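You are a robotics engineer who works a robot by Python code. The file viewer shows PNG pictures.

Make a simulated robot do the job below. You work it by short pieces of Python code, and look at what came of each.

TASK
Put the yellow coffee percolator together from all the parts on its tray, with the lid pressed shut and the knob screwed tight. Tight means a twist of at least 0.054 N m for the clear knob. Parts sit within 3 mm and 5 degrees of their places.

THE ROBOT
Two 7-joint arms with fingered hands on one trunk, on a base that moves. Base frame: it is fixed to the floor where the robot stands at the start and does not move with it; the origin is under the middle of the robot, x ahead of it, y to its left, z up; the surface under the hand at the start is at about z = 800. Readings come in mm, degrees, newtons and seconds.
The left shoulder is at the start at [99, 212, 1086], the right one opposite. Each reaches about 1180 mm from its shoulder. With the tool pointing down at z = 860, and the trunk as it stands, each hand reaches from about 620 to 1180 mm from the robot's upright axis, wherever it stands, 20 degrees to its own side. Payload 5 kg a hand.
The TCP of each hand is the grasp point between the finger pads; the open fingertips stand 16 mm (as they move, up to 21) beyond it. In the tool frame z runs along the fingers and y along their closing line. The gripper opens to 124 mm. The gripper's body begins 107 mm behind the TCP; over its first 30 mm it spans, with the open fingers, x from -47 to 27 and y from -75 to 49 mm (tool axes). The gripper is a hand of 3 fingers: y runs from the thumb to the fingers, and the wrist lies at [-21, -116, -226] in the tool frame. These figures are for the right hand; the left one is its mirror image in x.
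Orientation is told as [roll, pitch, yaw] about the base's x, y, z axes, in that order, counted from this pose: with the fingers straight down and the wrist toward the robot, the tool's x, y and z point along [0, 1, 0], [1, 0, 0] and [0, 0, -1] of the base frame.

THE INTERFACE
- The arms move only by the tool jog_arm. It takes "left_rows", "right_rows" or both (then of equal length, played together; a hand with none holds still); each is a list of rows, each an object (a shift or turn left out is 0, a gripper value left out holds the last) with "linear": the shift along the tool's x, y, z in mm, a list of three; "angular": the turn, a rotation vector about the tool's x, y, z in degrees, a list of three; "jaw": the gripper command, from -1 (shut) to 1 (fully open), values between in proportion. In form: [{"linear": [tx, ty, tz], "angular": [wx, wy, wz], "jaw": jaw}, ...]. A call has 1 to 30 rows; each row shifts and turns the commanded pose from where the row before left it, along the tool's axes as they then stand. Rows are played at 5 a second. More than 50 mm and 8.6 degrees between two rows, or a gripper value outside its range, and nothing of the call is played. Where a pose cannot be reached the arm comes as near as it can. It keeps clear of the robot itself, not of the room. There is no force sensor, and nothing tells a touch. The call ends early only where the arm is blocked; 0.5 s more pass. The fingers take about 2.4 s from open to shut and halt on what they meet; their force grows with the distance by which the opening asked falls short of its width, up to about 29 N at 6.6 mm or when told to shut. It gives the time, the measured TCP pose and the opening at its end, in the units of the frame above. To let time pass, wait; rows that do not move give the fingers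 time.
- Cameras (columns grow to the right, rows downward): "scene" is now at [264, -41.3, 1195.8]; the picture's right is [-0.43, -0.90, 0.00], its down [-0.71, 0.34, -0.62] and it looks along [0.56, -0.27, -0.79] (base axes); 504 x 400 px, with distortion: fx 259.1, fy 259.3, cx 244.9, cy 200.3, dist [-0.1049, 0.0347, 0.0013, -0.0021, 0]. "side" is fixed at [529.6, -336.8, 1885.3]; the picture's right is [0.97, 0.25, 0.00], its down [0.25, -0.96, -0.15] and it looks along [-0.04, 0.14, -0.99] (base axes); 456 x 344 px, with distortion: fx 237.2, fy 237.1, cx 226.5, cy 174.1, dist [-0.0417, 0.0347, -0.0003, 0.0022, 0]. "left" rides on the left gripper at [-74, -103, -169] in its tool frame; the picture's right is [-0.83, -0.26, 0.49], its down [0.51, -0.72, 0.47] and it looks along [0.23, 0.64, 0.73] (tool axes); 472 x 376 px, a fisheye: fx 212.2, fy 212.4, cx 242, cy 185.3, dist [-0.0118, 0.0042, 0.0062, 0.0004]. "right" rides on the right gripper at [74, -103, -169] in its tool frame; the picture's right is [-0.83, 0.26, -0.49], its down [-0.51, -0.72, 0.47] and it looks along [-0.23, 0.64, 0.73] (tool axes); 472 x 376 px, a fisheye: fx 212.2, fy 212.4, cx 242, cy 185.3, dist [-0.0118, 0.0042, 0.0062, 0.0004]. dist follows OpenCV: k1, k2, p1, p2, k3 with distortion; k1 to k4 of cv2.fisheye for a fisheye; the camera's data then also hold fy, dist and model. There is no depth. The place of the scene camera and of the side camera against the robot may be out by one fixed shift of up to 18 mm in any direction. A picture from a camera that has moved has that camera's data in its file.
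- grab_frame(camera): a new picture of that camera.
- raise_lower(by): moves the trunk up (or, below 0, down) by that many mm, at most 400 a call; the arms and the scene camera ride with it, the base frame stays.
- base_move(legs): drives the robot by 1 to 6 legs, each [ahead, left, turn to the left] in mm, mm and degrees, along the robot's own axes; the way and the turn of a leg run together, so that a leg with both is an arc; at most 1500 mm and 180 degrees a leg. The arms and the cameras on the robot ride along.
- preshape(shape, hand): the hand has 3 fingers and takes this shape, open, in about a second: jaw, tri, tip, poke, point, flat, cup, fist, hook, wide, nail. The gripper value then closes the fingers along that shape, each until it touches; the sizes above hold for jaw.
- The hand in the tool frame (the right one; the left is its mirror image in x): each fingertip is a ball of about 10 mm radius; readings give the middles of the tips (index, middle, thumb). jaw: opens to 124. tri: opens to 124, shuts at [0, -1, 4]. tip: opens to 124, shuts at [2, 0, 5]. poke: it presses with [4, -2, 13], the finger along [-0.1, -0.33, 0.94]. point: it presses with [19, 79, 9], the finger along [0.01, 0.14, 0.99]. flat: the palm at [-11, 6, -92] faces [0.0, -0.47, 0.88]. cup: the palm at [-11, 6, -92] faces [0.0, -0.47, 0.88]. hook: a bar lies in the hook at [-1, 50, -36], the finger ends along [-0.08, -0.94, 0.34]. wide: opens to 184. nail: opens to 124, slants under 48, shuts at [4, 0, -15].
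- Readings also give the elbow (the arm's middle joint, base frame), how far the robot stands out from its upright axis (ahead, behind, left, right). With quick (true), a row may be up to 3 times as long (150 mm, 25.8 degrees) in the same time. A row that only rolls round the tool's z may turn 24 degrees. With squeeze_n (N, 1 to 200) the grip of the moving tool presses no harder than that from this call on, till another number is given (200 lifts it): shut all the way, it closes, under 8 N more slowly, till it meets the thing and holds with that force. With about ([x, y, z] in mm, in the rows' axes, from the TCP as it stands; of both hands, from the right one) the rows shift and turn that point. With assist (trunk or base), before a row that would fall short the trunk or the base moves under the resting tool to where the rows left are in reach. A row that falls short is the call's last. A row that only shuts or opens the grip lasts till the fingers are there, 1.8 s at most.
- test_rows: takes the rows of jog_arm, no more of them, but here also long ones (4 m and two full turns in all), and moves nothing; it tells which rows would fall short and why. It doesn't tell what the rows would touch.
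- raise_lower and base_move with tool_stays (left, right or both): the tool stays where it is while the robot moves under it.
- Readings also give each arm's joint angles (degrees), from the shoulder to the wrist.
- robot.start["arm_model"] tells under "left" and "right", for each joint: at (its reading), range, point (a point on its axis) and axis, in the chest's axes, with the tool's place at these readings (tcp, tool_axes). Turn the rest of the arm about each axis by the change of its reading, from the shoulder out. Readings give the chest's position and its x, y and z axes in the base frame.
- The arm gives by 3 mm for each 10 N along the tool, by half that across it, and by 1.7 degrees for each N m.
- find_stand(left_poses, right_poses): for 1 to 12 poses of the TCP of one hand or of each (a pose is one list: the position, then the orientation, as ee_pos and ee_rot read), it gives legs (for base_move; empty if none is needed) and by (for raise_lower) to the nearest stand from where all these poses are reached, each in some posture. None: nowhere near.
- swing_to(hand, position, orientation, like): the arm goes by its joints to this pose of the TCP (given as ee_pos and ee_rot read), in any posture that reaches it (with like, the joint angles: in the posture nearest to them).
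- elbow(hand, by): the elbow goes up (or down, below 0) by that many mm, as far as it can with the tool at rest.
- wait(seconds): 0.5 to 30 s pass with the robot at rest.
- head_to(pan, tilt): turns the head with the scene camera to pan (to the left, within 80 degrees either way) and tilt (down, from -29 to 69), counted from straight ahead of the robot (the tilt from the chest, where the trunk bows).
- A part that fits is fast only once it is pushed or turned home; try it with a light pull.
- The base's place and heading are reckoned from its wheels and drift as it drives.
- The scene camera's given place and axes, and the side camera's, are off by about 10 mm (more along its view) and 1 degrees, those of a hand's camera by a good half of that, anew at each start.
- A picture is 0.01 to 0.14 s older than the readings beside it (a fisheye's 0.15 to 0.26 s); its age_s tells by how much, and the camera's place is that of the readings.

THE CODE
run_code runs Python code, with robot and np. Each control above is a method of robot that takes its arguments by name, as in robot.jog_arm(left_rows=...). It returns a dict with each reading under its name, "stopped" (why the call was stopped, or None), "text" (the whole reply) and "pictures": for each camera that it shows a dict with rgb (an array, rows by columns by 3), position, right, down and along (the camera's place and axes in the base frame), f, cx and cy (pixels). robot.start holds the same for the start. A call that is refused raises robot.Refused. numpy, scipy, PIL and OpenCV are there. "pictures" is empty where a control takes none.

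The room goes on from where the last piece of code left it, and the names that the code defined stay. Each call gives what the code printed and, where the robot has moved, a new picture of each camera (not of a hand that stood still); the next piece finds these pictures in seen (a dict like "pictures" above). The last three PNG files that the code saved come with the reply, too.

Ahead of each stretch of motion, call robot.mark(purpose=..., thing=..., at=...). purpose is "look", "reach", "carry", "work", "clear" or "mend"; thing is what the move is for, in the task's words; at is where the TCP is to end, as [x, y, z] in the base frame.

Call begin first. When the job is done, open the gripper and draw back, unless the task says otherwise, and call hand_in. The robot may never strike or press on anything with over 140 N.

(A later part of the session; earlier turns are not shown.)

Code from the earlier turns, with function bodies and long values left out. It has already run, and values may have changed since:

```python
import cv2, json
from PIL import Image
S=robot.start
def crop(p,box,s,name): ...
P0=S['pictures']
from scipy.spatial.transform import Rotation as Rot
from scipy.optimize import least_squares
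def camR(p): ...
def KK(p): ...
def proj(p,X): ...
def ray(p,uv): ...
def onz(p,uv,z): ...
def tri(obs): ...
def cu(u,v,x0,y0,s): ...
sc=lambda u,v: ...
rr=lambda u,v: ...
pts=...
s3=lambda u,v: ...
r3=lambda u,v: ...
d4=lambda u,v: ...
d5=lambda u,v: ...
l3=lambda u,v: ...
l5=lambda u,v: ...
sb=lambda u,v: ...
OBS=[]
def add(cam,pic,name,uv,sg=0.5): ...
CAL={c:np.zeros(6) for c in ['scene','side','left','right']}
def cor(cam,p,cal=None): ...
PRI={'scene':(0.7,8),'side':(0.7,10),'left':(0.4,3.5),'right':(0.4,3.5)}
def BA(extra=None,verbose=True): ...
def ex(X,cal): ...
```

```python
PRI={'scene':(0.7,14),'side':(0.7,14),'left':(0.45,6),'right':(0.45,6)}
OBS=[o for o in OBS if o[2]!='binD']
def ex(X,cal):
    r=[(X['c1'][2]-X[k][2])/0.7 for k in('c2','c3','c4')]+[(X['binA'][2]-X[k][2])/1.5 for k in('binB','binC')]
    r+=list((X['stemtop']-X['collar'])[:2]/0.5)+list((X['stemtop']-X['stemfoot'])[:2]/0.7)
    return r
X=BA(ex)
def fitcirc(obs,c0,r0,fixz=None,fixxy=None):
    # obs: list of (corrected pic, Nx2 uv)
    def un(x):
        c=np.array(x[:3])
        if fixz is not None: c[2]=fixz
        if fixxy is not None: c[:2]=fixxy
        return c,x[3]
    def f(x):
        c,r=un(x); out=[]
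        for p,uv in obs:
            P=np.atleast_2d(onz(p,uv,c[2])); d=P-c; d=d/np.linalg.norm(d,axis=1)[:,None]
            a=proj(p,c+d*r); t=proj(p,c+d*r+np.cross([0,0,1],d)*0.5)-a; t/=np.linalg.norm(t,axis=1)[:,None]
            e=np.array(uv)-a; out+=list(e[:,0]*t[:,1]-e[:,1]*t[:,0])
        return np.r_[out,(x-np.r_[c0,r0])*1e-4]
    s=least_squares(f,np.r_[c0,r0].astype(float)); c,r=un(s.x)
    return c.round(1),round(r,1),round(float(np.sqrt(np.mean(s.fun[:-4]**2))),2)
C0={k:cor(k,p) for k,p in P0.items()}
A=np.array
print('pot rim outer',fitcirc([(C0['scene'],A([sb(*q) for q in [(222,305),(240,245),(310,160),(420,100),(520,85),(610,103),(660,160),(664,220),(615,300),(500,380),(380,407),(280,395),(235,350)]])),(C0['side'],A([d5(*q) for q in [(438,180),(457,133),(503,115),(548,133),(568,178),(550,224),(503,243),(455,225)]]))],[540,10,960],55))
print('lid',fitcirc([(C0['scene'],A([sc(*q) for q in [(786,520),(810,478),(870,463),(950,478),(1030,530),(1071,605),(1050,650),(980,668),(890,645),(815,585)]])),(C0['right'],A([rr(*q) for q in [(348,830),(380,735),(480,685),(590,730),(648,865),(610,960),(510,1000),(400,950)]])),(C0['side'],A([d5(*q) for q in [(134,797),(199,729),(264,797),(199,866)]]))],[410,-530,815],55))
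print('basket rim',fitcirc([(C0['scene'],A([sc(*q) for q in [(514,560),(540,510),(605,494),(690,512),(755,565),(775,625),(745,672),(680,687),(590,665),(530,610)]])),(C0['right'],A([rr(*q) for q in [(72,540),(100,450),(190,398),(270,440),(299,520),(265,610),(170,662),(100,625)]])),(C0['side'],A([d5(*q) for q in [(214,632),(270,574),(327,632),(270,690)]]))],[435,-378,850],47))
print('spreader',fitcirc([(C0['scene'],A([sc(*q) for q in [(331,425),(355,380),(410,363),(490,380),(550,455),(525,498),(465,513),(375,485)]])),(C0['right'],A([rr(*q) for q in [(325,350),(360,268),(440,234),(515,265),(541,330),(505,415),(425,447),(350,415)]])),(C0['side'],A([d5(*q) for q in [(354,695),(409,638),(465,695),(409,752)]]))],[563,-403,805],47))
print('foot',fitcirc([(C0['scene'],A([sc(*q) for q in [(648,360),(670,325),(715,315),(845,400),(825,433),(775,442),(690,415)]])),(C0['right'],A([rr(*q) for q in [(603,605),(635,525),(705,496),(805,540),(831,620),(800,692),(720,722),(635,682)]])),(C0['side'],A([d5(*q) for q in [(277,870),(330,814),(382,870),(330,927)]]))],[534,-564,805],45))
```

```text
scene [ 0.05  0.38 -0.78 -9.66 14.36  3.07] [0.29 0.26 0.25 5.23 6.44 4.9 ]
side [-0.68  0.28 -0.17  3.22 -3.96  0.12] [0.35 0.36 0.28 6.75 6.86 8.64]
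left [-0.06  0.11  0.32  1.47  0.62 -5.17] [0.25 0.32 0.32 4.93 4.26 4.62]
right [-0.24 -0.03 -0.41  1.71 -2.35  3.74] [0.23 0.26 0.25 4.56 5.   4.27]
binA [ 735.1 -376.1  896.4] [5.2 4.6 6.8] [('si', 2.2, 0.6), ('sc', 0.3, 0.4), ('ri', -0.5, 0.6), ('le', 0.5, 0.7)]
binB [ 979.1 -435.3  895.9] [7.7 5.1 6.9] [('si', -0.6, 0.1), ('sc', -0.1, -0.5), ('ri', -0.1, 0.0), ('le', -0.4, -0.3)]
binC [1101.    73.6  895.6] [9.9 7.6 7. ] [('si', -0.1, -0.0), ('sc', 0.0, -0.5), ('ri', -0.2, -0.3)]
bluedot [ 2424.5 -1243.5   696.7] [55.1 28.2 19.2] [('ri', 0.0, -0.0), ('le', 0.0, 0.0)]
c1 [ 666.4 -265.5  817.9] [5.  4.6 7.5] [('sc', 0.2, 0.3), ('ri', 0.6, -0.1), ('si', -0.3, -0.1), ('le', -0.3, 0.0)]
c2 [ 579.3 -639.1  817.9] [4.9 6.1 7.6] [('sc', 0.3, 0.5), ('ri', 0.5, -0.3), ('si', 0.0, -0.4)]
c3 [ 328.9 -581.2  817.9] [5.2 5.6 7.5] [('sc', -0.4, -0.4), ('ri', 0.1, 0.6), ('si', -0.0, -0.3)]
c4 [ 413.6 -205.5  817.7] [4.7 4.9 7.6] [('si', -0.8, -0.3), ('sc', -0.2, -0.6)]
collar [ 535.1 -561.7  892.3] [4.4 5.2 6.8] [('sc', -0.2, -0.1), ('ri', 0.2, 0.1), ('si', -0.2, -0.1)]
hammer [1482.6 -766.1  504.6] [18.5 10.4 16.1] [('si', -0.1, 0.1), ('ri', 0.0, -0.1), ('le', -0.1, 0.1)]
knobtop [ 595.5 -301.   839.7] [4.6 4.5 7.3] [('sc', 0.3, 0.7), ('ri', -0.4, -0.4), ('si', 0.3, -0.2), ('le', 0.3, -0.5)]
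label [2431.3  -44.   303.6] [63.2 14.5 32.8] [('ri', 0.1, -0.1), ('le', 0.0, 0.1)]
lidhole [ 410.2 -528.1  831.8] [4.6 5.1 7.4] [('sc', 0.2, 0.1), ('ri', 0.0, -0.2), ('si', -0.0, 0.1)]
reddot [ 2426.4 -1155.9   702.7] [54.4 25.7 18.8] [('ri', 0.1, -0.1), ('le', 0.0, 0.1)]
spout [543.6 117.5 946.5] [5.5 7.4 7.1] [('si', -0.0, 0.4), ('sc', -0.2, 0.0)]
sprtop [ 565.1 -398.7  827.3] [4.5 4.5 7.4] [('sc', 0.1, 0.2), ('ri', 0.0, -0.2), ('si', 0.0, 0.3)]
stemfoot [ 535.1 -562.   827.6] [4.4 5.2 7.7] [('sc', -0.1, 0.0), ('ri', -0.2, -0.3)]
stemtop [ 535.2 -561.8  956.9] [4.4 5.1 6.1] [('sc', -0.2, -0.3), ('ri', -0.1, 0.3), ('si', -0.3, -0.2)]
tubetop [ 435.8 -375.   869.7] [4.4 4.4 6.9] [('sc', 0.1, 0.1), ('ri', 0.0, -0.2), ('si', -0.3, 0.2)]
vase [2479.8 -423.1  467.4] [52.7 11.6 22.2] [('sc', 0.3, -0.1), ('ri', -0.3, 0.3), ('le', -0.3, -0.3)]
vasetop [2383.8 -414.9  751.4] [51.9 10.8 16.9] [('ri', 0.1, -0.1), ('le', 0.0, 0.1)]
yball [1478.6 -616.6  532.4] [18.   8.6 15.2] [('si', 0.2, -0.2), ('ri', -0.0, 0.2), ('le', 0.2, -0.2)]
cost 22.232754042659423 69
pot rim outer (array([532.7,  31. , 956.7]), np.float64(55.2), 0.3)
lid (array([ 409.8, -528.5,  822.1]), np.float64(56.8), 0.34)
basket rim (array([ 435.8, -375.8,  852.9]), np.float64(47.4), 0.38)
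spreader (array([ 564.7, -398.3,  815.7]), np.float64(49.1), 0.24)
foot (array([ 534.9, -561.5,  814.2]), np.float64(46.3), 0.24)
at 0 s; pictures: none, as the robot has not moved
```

```python
R0=np.array([[0,1,0],[1,0,0],[0,0,-1.]]).T
def Rm(rpy): return Rot.from_euler('xyz',rpy,degrees=True).as_matrix()@R0
def rpy(R): return Rot.from_matrix(R@R0.T).as_euler('xyz',degrees=True)
AM=S['arm_model']
def fk(h,q,chest):
    m=AM[h]; R=np.eye(3); t=np.zeros(3); pts_=[]
    for i in range(7):
        a=np.array(m['axis'][i]); a/=np.linalg.norm(a); p=np.array(m['point'][i])
        pts_.append(R@p+t)
        Ri=Rot.from_rotvec(a*np.radians(q[i]-m['at'][i])).as_matrix()
        t=R@(p-Ri@p)+t; R=R@Ri
    cp,cR=chest
    return cp+cR@(R@np.array(m['tcp'])+t), cR@R@np.array(m['tool_axes']).T, cp+np.array(pts_)@cR.T
def chest_of(r): return np.array(r['chest position']),np.array(r['chest axes']).T
CH=chest_of(S)
for h in('left','right'):
    p,R,J=fk(h,AM[h]['at'],CH); print(p,rpy(R)); print(J)
def ik(h,p,R,q0,chest,w=0.02):
    lo,hi=np.array(AM[h]['range']).T
    def f(q):
        a,b,_=fk(h,q,chest); return np.r_[a-p,np.degrees(Rot.from_matrix(b@R.T).as_rotvec())*4,(q-q0)*w]
    s=least_squares(f,np.clip(q0,lo+1.1,hi-1.1),bounds=(lo+1,hi-1),max_nfev=40)
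    return s.x,np.linalg.norm(s.fun[:6])
for yaw in (-30,0,30,60,90):
    poses=[[535,-562,945,0,0,yaw],[535,-562,1130,0,0,yaw],[533,31,1130,0,0,yaw],[533,31,940,0,0,yaw],[436,-376,860,0,0,yaw],[565,-398,825,0,0,yaw],[410,-528,825,0,0,yaw],[595,-301,830,0,0,yaw]]
    r=robot.find_stand(right_poses=poses); print(yaw,r['text'])
```

```text
[ 772.13  -24.   1116.77] [0.   0.04 0.04]
[[  99.45  129.2  1086.9 ]
 [  99.45  213.   1086.9 ]
 [ 235.73  255.8  1073.39]
 [ 564.24  329.7  1064.32]
 [ 617.78  227.5  1153.51]
 [ 656.45   -2.8  1342.37]
 [ 689.56   -2.7  1298.36]]
[ 522.61 -653.9  1061.92] [ 0.   -0.    0.01]
[[  99.45 -126.7  1086.9 ]
 [  99.45 -210.4  1086.9 ]
 [  94.05 -346.7  1042.05]
 [ 106.22 -673.6   961.93]
 [ 207.08 -698.   1064.36]
 [ 406.82 -675.3  1287.36]
 [ 439.91 -675.3  1243.49]]
-30 legs: []
by: 200.0
0 legs: []
by: 200.0
30 legs: []
by: 100.0
60 legs: []
by: -100.0
90 legs: []
by: 0.0
at 0 s; pictures: scene, side
```

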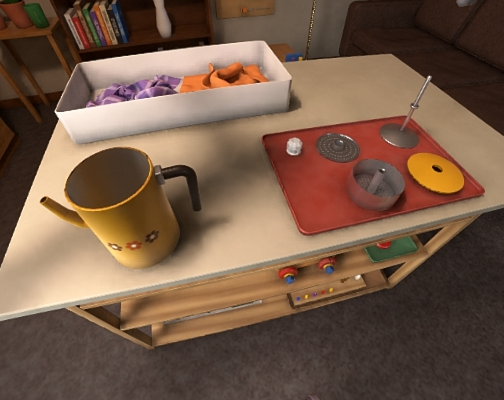

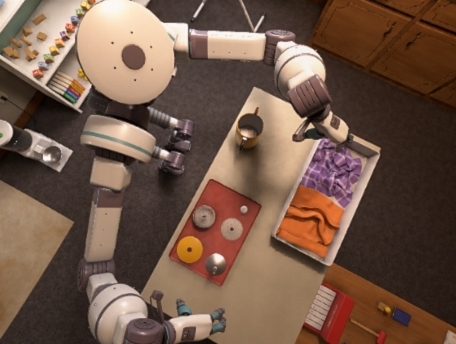

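```python
qR0=np.array(S['right_joint angles']); qL0=np.array(S['left_joint angles'])
def pitchR(a): return Rot.from_euler('y',a,degrees=True).as_matrix()
def best(h,p,R,chest,q0):
    lo,hi=np.array(AM[h]['range']).T
    def f(q):
        a,b,J=fk(h,q,chest); m=np.minimum(q-lo,hi-q)
        return np.r_[a-p,np.degrees(Rot.from_matrix(b@R.T).as_rotvec())*4,np.maximum(0,20-m)*0.05,(q-q0)*0.003]
    s=least_squares(f,np.clip(q0,lo+1,hi-1),bounds=(lo,hi),max_nfev=50); q=s.x
    return q,np.linalg.norm(s.fun[:6]),np.minimum(q-lo,hi-q).min(),fk(h,q,chest)[2][3]
keys={'stem':[535,-562,945],'stemup':[535,-562,1000],'potup':[533,31,1120],'pot':[533,31,950],'basket':[436,-376,860],'spr':[565,-398,825],'lid':[410,-528,825],'knob':[595,-301,830]}
for nm,ch in (('now',CH),('up200',(CH[0]+[-40,0,200],pitchR(20)))):
    print(nm)
    for k,p in keys.items():
        out=[]
        for yaw in(-30,0,30,60,90,120,150):
            q,e,m,el=best('right',np.array(p),Rm([0,0,yaw]),ch,qR0)
            out.append(f"{yaw}:{'X' if e>1 else ''}{m:.0f}/{el[2]:.0f}")
        print(k,out)
```

```text
now
stem ['-30:14/963', '0:20/887', '30:20/893', '60:20/960', '90:19/1076', '120:19/1233', '150:15/1314']
stemup ['-30:16/1017', '0:20/940', '30:20/942', '60:20/1006', '90:15/1096', '120:16/1269', '150:13/1357']
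potup ['-30:X0/1352', '0:15/1293', '30:15/1180', '60:19/1076', '90:26/1113', '120:26/1118', '150:18/1171']
pot ['-30:X0/1203', '0:X0/1199', '30:5/1025', '60:10/980', '90:18/983', '120:26/1017', '150:24/1057']
basket ['-30:X0/1084', '0:X0/1060', '30:X0/905', '60:7/825', '90:14/899', '120:18/1011', '150:12/1068']
spr ['-30:4/1116', '0:7/831', '30:15/840', '60:24/831', '90:23/918', '120:18/1000', '150:14/1092']
lid ['-30:X0/899', '0:5/765', '30:14/790', '60:20/858', '90:19/964', '120:16/1064', '150:6/1079']
knob ['-30:5/1021', '0:6/939', '30:12/898', '60:20/878', '90:22/874', '120:19/961', '150:16/1066']
up200
stem ['-30:20/955', '0:25/973', '30:30/989', '60:20/1016', '90:20/1123', '120:16/1215', '150:11/1276']
stemup ['-30:18/994', '0:24/997', '30:26/1008', '60:20/1053', '90:20/1163', '120:14/1246', '150:9/1311']
potup ['-30:15/1489', '0:9/1357', '30:9/1224', '60:14/1187', '90:22/1183', '120:27/1158', '150:19/1214']
pot ['-30:16/1349', '0:11/1191', '30:11/958', '60:15/914', '90:24/990', '120:20/991', '150:19/1087']
basket ['-30:0/896', '0:3/915', '30:10/936', '60:18/932', '90:20/978', '120:20/1071', '150:16/1141']
spr ['-30:18/906', '0:21/917', '30:28/937', '60:31/940', '90:20/973', '120:19/1070', '150:12/1122']
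lid ['-30:12/892', '0:17/897', '30:25/903', '60:22/948', '90:20/1028', '120:20/1125', '150:17/1189']
knob ['-30:19/935', '0:19/920', '30:25/922', '60:33/927', '90:20/944', '120:19/1038', '150:16/1121']
at 0 s; pictures: none, as the robot has not moved
```

```python
robot.mark(purpose="reach",thing="pump stem",at=[522,-655,1060])
r=robot.raise_lower(by=200,tool_stays="both"); print(r['text']); LAST=r
```

```text
t: 3.7
left_ee_pos: [770.6, -25.9, 1115.5]
left_ee_rot: [0.0, 0.2, 0.0]
left_finger_gap: 123.8
left_shape: jaw
left_fingertips: [[-9.2, 70.8, 4.5], [16.3, 71.7, 4.5], [-0.3, -71.6, 2.0]]
left_joint angles: [95.6, 22.8, -60.3, 101.8, 42.1, -99.6, 61.1]
left_elbow: [499.5, 370.2, 1161.9]
right_ee_pos: [522.0, -654.3, 1061.8]
right_ee_rot: [-0.1, 0.1, 0.0]
right_finger_gap: 123.6
right_shape: jaw
right_fingertips: [[8.8, 70.9, 3.8], [-16.0, 71.5, 5.3], [0.4, -72.0, 1.2]]
right_joint angles: [15.7, 54.8, 42.0, 111.3, 64.5, -91.6, -3.6]
right_elbow: [54.3, -617.8, 1025.7]
trunk travel left (down, up): [-475.0, 88.0]
robot x, y, heading: [4.3, 0.0, 0.3]
stands out: [868.0, 260.0, 455.0, 744.0]
chest position: [41.6, 0.3, 1290.7]
chest axes: [[0.9192, 0.0, -0.3937], [0.0, 1.0, 0.0001], [0.3937, 0.0, 0.9192]]
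head pan, tilt: [-25.7, 52.0]
at 4 s; pictures: scene, side
```

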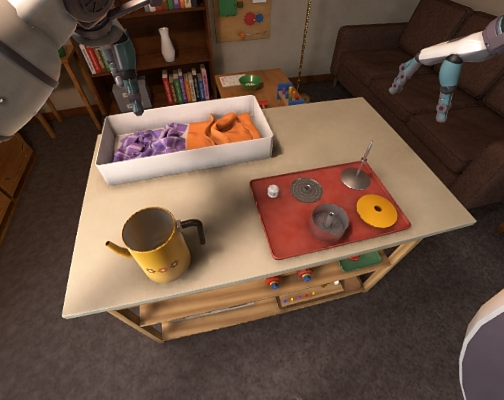

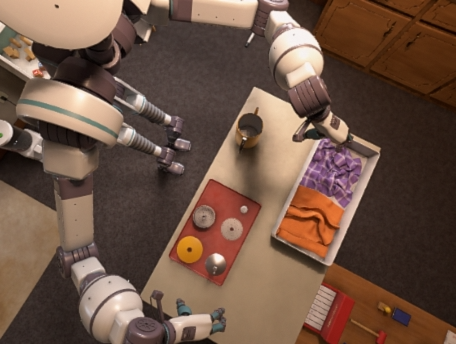

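```python
P1=dict(seen); p=P1['scene']; print({a:b for a,b in p.items() if a!='rgb'})
def overlay(p,box,s,name,pts=(),circs=(),extra=()):
    im=np.array(Image.fromarray(p['rgb']).crop(box).resize(((box[2]-box[0])*s,(box[3]-box[1])*s),Image.BICUBIC))
    T=lambda uv:((np.array(uv)-box[:2]+.5)*s-.5)
    for X_ in pts:
        u=T(proj(p,X_)[0]); cv2.drawMarker(im,(int(round(u[0])),int(round(u[1]))),(0,255,0),cv2.MARKER_CROSS,9,1)
    for c in circs:
        a=np.linspace(0,2*np.pi,48,endpoint=False); Rc=c[2] if len(c)>2 else np.eye(3)
        for u in T(proj(p,np.array(c[0])+c[1]*np.c_[np.cos(a),np.sin(a),0*a]@Rc.T)): cv2.circle(im,(int(round(u[0])),int(round(u[1]))),1,(0,255,255),-1)
    if name: Image.fromarray(im).save(name)
    return im
def tips(r,h): return np.array(r[h+'_ee_pos'])+np.array(r[h+'_fingertips'])@Rm(r[h+'_ee_rot']).T
q=cor('scene',p)
overlay(q,(235,125,415,270),7,'a.png',pts=[X[k] for k in X if X[k][0]<1200])
overlay(q,(80,60,290,300),5,'b.png',pts=[X[k] for k in X if X[k][0]<1200]+list(tips(LAST,'left')),circs=[([532.7,31,956.7],55.2)])
overlay(q,(370,30,504,140),7,'c.png',pts=list(tips(LAST,'right')))
```

```text
{'position': array([ 203.3,  -41.4, 1407.2]), 'right': array([-0.43, -0.9 ,  0.  ]), 'down': array([-0.71,  0.34, -0.62]), 'along': array([ 0.56, -0.27, -0.79]), 'f': 259.1, 'cx': 244.9, 'cy': 200.3, 'fy': 259.3, 'dist': array([-0.1 ,  0.03,  0.  , -0.  ,  0.  ]), 'model': 'radial', 'age_s': 0.02}
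at 4 s; pictures: a.png, b.png, c.png
```

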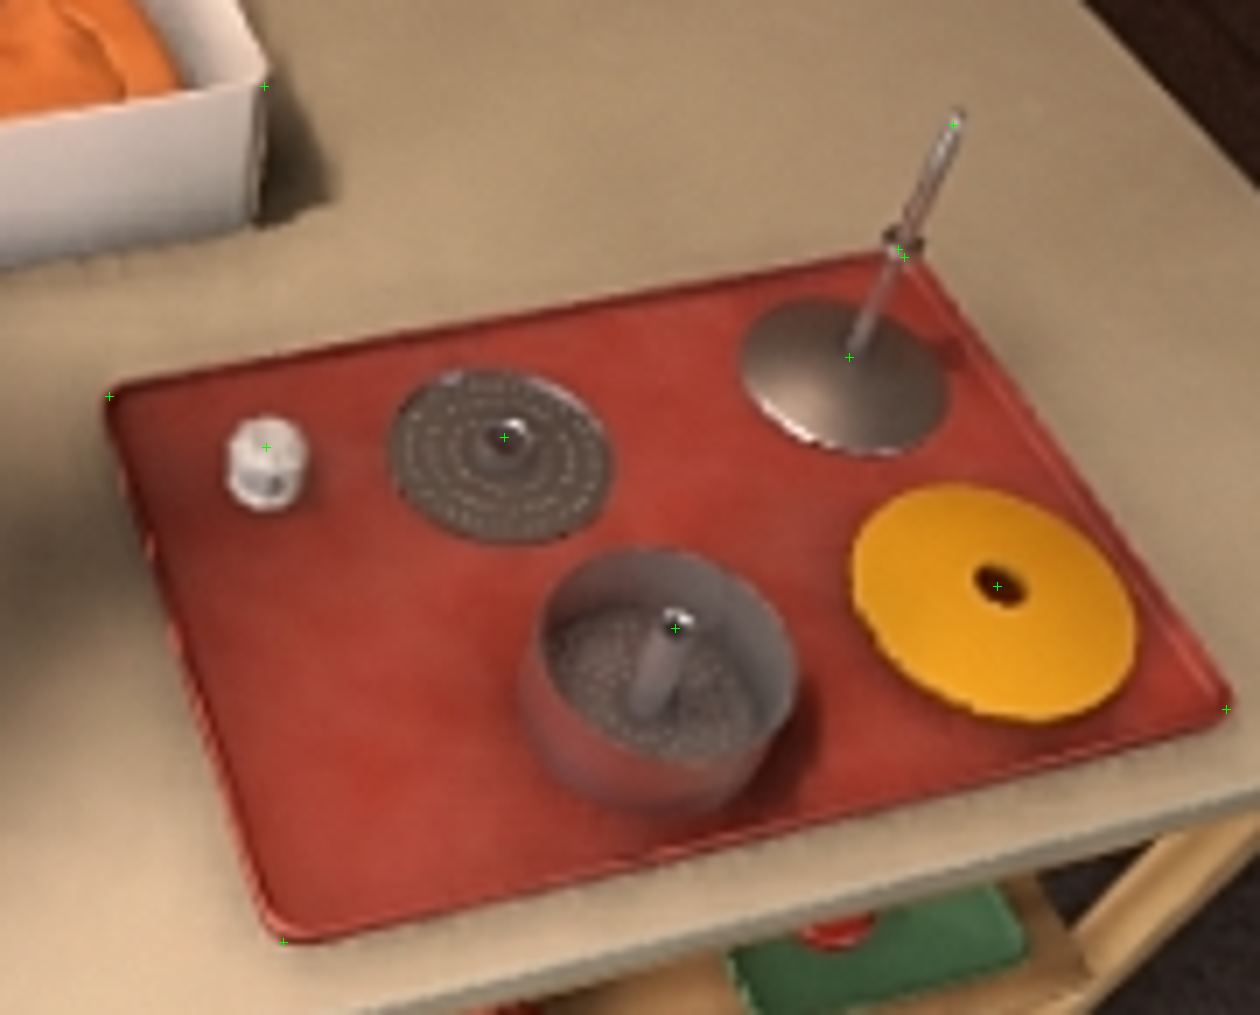

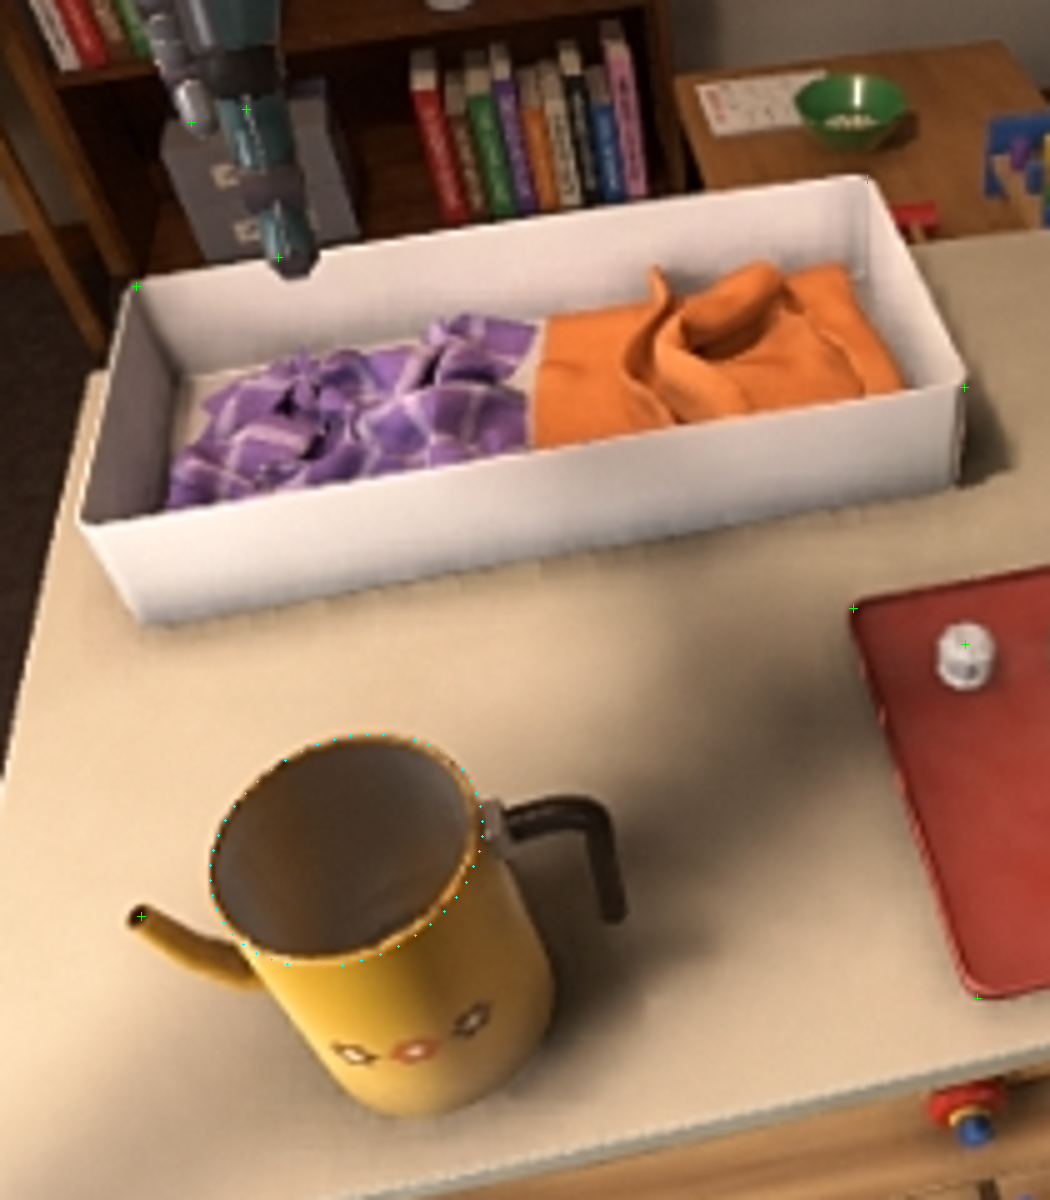

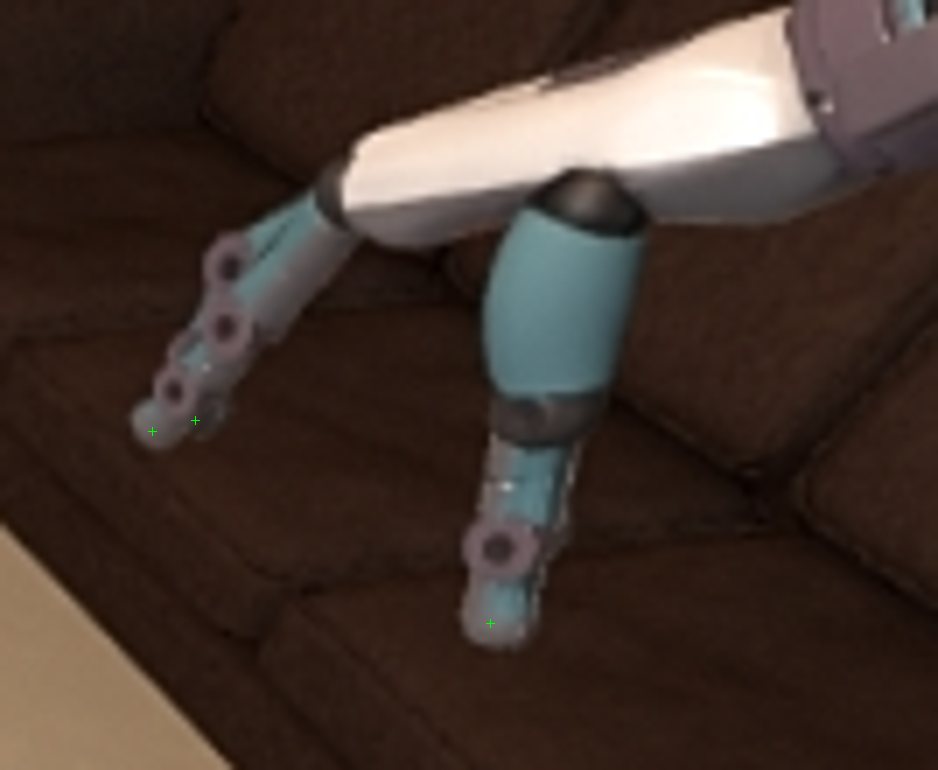

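```python
a7=lambda u,v:cu(u,v,235,125,7); b5=lambda u,v:cu(u,v,80,60,5); c7=lambda u,v:cu(u,v,370,30,7)
for k,uv in dict(stemtop=a7(957,116),collar=a7(903,243),stemfoot=a7(855,351),tubetop=a7(677,623),sprtop=a7(508,434),lidhole=a7(1000,585),knobtop=a7(267,442),spout=b5(138,915)).items(): add('scene',P1['scene'],k,uv,0.4)
for k,uv in dict(c1=a7(107,393),c3=a7(1232,706),c4=a7(285,940),binA=b5(965,378),binB=b5(866,177),binC=b5(136,287)).items(): add('scene',P1['scene'],k,uv,0.8)
KNOWN=[('scene',P1['scene'],tips(LAST,'right')[0],c7(157,424),0.7),('scene',P1['scene'],tips(LAST,'right')[2],c7(498,617),0.9),('scene',P1['scene'],tips(LAST,'left')[2],b5(290,248),0.9),('scene',P1['scene'],tips(LAST,'left')[1],b5(197,113),0.9)]
def ex2(X,cal):
    r=ex(X,cal)
    for c,p,Xk,uv,sg in KNOWN: r+=list((proj(cor(c,p,cal[c]),Xk)[0]-uv)/sg)
    return r
X=BA(ex2,False)
for k in('stemtop','collar','stemfoot','tubetop','sprtop','lidhole','knobtop','spout','c1'): print(k,X[k])
CH=chest_of(LAST); qL=np.array(LAST['left_joint angles']); qR=np.array(LAST['right_joint angles'])
def Rzy(z,y):
    z=np.array(z,float);z/=np.linalg.norm(z);y=np.array(y,float);y-=z*(y@z);y/=np.linalg.norm(y);return np.c_[np.cross(y,z),y,z]
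for az in(90,120,135,150):
  for tilt in(0,20,45):
    a=np.radians(az);t=np.radians(tilt)
    z=-np.array([np.cos(a)*np.cos(t),np.sin(a)*np.cos(t),np.sin(t)]); y=np.array([np.sin(a),-np.cos(a),0])
    q,e,m,el=best('left',np.array([533,31,890.]),Rzy(z,y),CH,qL); print(az,tilt,q.round(),round(e,1),round(m),el.round(), rpy(Rzy(z,y)).round())
for yaw in(0,-30,-60,-90):
    q,e,m,el=best('left',np.array([620,220,1010.]),Rm([0,0,yaw]),CH,qL); print(yaw,q.round(),round(e,1),round(m),el.round())
```

```text
scene [  0.08   0.39  -0.73 -12.67  17.89   1.52] [0.14 0.17 0.16 2.84 1.81 1.84]
side [-0.63  0.34 -0.08  5.77 -5.57 -8.26] [0.34 0.32 0.21 5.98 6.25 3.76]
left [-0.01  0.19  0.33 -1.62 -0.71 -2.15] [0.21 0.27 0.29 3.29 2.99 3.09]
right [-0.22  0.   -0.33  5.09 -1.14  5.26] [0.18 0.23 0.2  2.4  1.7  2.23]
cost 27.207464256361803 105
stemtop [ 537.59 -565.39  952.78]
collar [ 537.42 -565.31  887.07]
stemfoot [ 537.41 -565.62  822.14]
tubetop [ 436.5  -375.79  863.96]
sprtop [ 567.5  -399.81  820.88]
lidhole [ 410.49 -531.24  825.19]
knobtop [ 598.63 -300.5   833.74]
spout [544.74 123.95 942.07]
c1 [ 670.35 -264.38  811.32]
90 0 [ 38.  55. -58. 116.  50.  14.  82.] 0.0 28 [ 156.  589. 1002.] [-90.   0.   0.]
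90 20 [ 30.  53. -42. 125.  41. -15.  79.] 0.0 19 [124. 581. 983.] [-70.   0.   0.]
90 45 [ 46.  55. -53. 133.  26. -44.  89.] 0.0 11 [ 197.  590. 1020.] [-45.   0.  -0.]
120 0 [  1.  20. -20. 125. -21.  -8. 121.] 0.0 19 [-76. 366. 849.] [-90.   0.  30.]
120 20 [ 14.  38. -35. 134. -22. -39. 125.] 0.0 10 [ 27. 488. 892.] [-70.   0.  30.]
120 45 [ 44.  46. -60. 139.  -6. -75. 121.] 0.0 5 [204. 538. 961.] [-45.   0.  30.]
135 0 [ -5.   4. -17. 126. -51. -11. 136.] 0.0 18 [-133.  234.  844.] [-90.   0.  45.]
135 20 [ 22.  38. -50. 134. -41. -61. 144.] 0.0 10 [ 75. 483. 887.] [-70.   0.  45.]
135 45 [ 45.  39. -63. 139. -16. -92. 129.] 0.0 5 [219. 488. 924.] [-45.   0.  45.]
150 0 [ -6.  -4. -21. 124. -87. -23. 163.] 0.0 9 [-145.  168.  851.] [-90.   0.  60.]
150 20 [ 32.  34. -64. 132. -49. -85. 152.] 0.0 12 [140. 453. 876.] [-70.   0.  60.]
150 45 [  31.   23.  -51.  136.  -33. -101.  119.] 0.0 8 [141. 370. 837.] [-45.   0.  60.]
0 [ 65.  55. -41. 131.  43. -91.  55.] 0.0 13 [ 277.  590. 1083.]
-30 [ 64.  60. -38. 126.  61. -74.  23.] 0.0 18 [ 251.  614. 1103.]
-60 [ 70.  61. -44. 118.  85. -69. -14.] 0.0 26 [ 261.  620. 1131.]
-90 [ 73.  55. -43. 109. 100. -82. -46.] 0.0 33 [ 300.  591. 1114.]
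at 4 s; pictures: none, as the robot has not moved
```

```python
from scipy.spatial.transform import Slerp
from scipy.interpolate import CubicSpline, PchipInterpolator
CMD={h:(np.array(LAST[h+'_ee_pos']),Rm(LAST[h+'_ee_rot'])) for h in('left','right')}
JAW={'left':1.,'right':1.}
def J(g,full=124.): return float(np.clip(2*g/full-1,-1,1))
def meas(h): return np.array(LAST[h+'_ee_pos']),Rm(LAST[h+'_ee_rot'])
def plan(h,wps,step=38.,ang=7.,n=None,jaw=None,jawspan=(0,1),ease=True):
    """wps: list of (pos, rpy or R or None); smooth path through them from the commanded pose"""
    Ps=[CMD[h][0]];Rs=[CMD[h][1]]
    for p,o in wps:
        Ps.append(np.array(p,float)); Rs.append(Rs[-1] if o is None else (np.array(o) if np.ndim(o)==2 else Rm(o)))
    Ps=np.array(Ps); RR=Rot.from_matrix(np.array(Rs))
    d=np.maximum(np.linalg.norm(np.diff(Ps,axis=0),axis=1)/step,np.degrees((RR[:-1].inv()*RR[1:]).magnitude())/ang)+1e-6
    s=np.r_[0,np.cumsum(d)]
    fp=PchipInterpolator(s,Ps) if len(Ps)>2 else (lambda t:Ps[0]+(Ps[1]-Ps[0])*t/s[-1])
    sl=Slerp(s,RR); N=n or max(1,int(np.ceil(s[-1]+(1.5 if ease and s[-1]>1 else 0)-1e-4)))
    while True:
        w=np.ones(N)
        if ease and N>=4: w[0]=.5;w[-1]=.35;w[-2]=.75
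        t=np.minimum(np.cumsum(w)/w.sum()*s[-1],s[-1]); rows=[];p0,R0_=CMD[h];ok=True
        for i,ti in enumerate(t):
            p=np.array(fp(ti));R=sl(ti).as_matrix()
            row={'linear':(R0_.T@(p-p0)).round(3).tolist(),'angular':np.degrees(Rot.from_matrix(R0_.T@R).as_rotvec()).round(4).tolist()}
            if np.linalg.norm(row['linear'])>49 or np.linalg.norm(row['angular'])>8.5: ok=False
            if jaw is not None:
                u=np.clip(((i+1)/N-jawspan[0])/(jawspan[1]-jawspan[0]),0,1); row['jaw']=float(JAW[h]+(jaw-JAW[h])*u)
            rows.append(row);p0,R0_=p,R
        if ok: return rows
        N+=1
def show(r,hs=('right',)):
    print('t',r['t'],'stopped',r['stopped'])
    for h in hs: print(h,r[h+'_ee_pos'],r[h+'_ee_rot'],'cmd',CMD[h][0].round(1),rpy(CMD[h][1]).round(1),'gap',r[h+'_finger_gap'],r[h+'_fingertips'],'q',r[h+'_joint angles'],'elbow',r[h+'_elbow'])
def play(**kw):
    global LAST
    r=robot.jog_arm(**kw); LAST=r; hs=[]
    for h in('left','right'):
        rows=kw.get(h+'_rows')
        if rows:
            hs.append(h); p,R=CMD[h]
            for w in rows:
                p=p+R@np.array(w.get('linear',[0,0,0])); R=R@Rot.from_rotvec(np.radians(w.get('angular',[0,0,0]))).as_matrix()
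                if 'jaw' in w: JAW[h]=w['jaw']
            CMD[h]=(p,R)
    show(r,hs)
    if r['stopped'] or 'short' in r['text']: print(r['text'])
    return r
def test(**kw):
    t=robot.test_rows(**kw)['text']; print(t); return t
rr_=plan('right',[([537,-565,1005],[0,0,60])],n=12,jaw=J(50))
lr_=plan('left',[([612,245,1012],[-45,0,0])],n=12)
print(len(rr_),len(lr_)); test(left_rows=lr_,right_rows=rr_)
```

```text
12 12
every row is in reach
left fingertips at the last pose, as now bent (base frame): [[684.0, 236.0, 1016.0], [685.0, 253.0, 997.0], [541.0, 244.0, 1010.0]]
right fingertips at the last pose, as now bent (base frame): [[565.0, -500.0, 1001.0], [587.0, -511.0, 1000.0], [501.0, -628.0, 1003.0]]
at 4 s; pictures: scene, side
```

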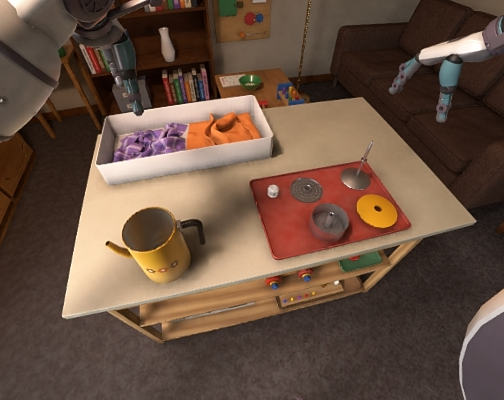

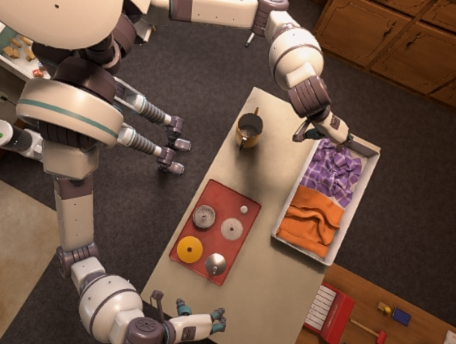

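```python
robot.mark(purpose="reach",thing="pump stem",at=[537,-565,1005])
r=robot.preshape(shape='tip',hand='right'); LAST=r; show(r)
play(left_rows=lr_,right_rows=rr_)
```

```text
t 4.6 stopped None
right [521.9, -654.3, 1062.1] [-0.1, 0.0, 0.0] cmd [ 522.  -654.3 1061.8] [-0.1  0.1  0. ] gap 116.3 [[0.4, 70.7, 3.6], [-12.8, -4.2, -54.8], [0.4, -72.0, 1.2]] q [15.7, 54.8, 42.0, 111.3, 64.5, -91.6, -3.6] elbow [54.5, -618.3, 1023.0]
t 7.9 stopped None
left [612.9, 245.3, 1014.3] [-45.0, -0.2, 0.0] cmd [ 612.  245. 1012.] [-45.  -0.   0.] gap 123.8 [[-9.2, 70.8, 4.5], [16.3, 71.7, 4.5], [-0.3, -71.6, 2.0]] q [43.3, 76.7, -30.5, 123.4, 79.9, -33.4, 52.0] elbow [137.2, 671.7, 1174.5]
right [536.8, -565.8, 1003.7] [-0.3, -0.2, 60.0] cmd [ 537. -565. 1005.] [-0.  0. 60.] gap 51.9 [[0.1, 34.5, 4.2], [-12.9, -4.3, -56.1], [0.3, -37.1, 2.4]] q [23.7, 58.4, 23.8, 101.2, 92.7, -96.2, -53.2] elbow [96.4, -628.3, 1048.5]
at 8 s; pictures: scene, right, left, side
```

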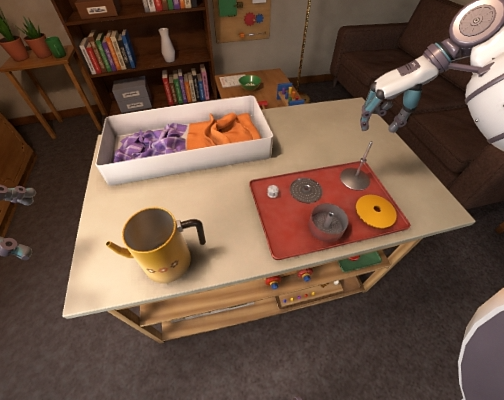

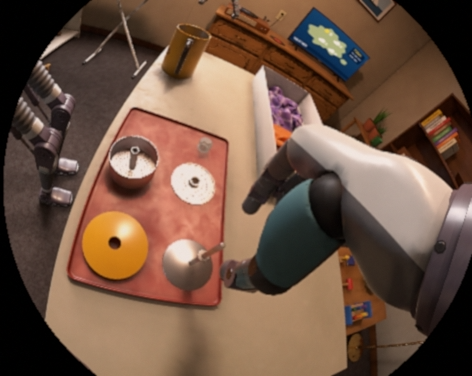

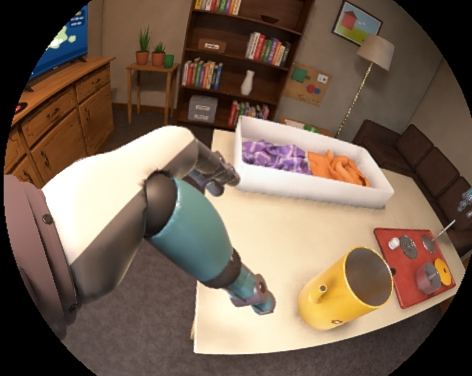

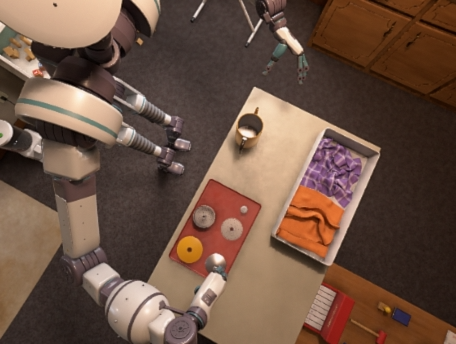

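```python
P2=dict(seen); L2=LAST
near=[X[k] for k in X if X[k][0]<1200]
overlay(cor('right',P2['right']),(60,100,260,315),6,'a.png',pts=near+list(tips(LAST,'right')))
overlay(cor('left',P2['left']),(285,205,472,340),7,'b.png',pts=near)
overlay(cor('right',P2['right']),(140,10,330,150),6,'c.png',pts=near)
```

```text
at 8 s; pictures: a.png, b.png, c.png
```

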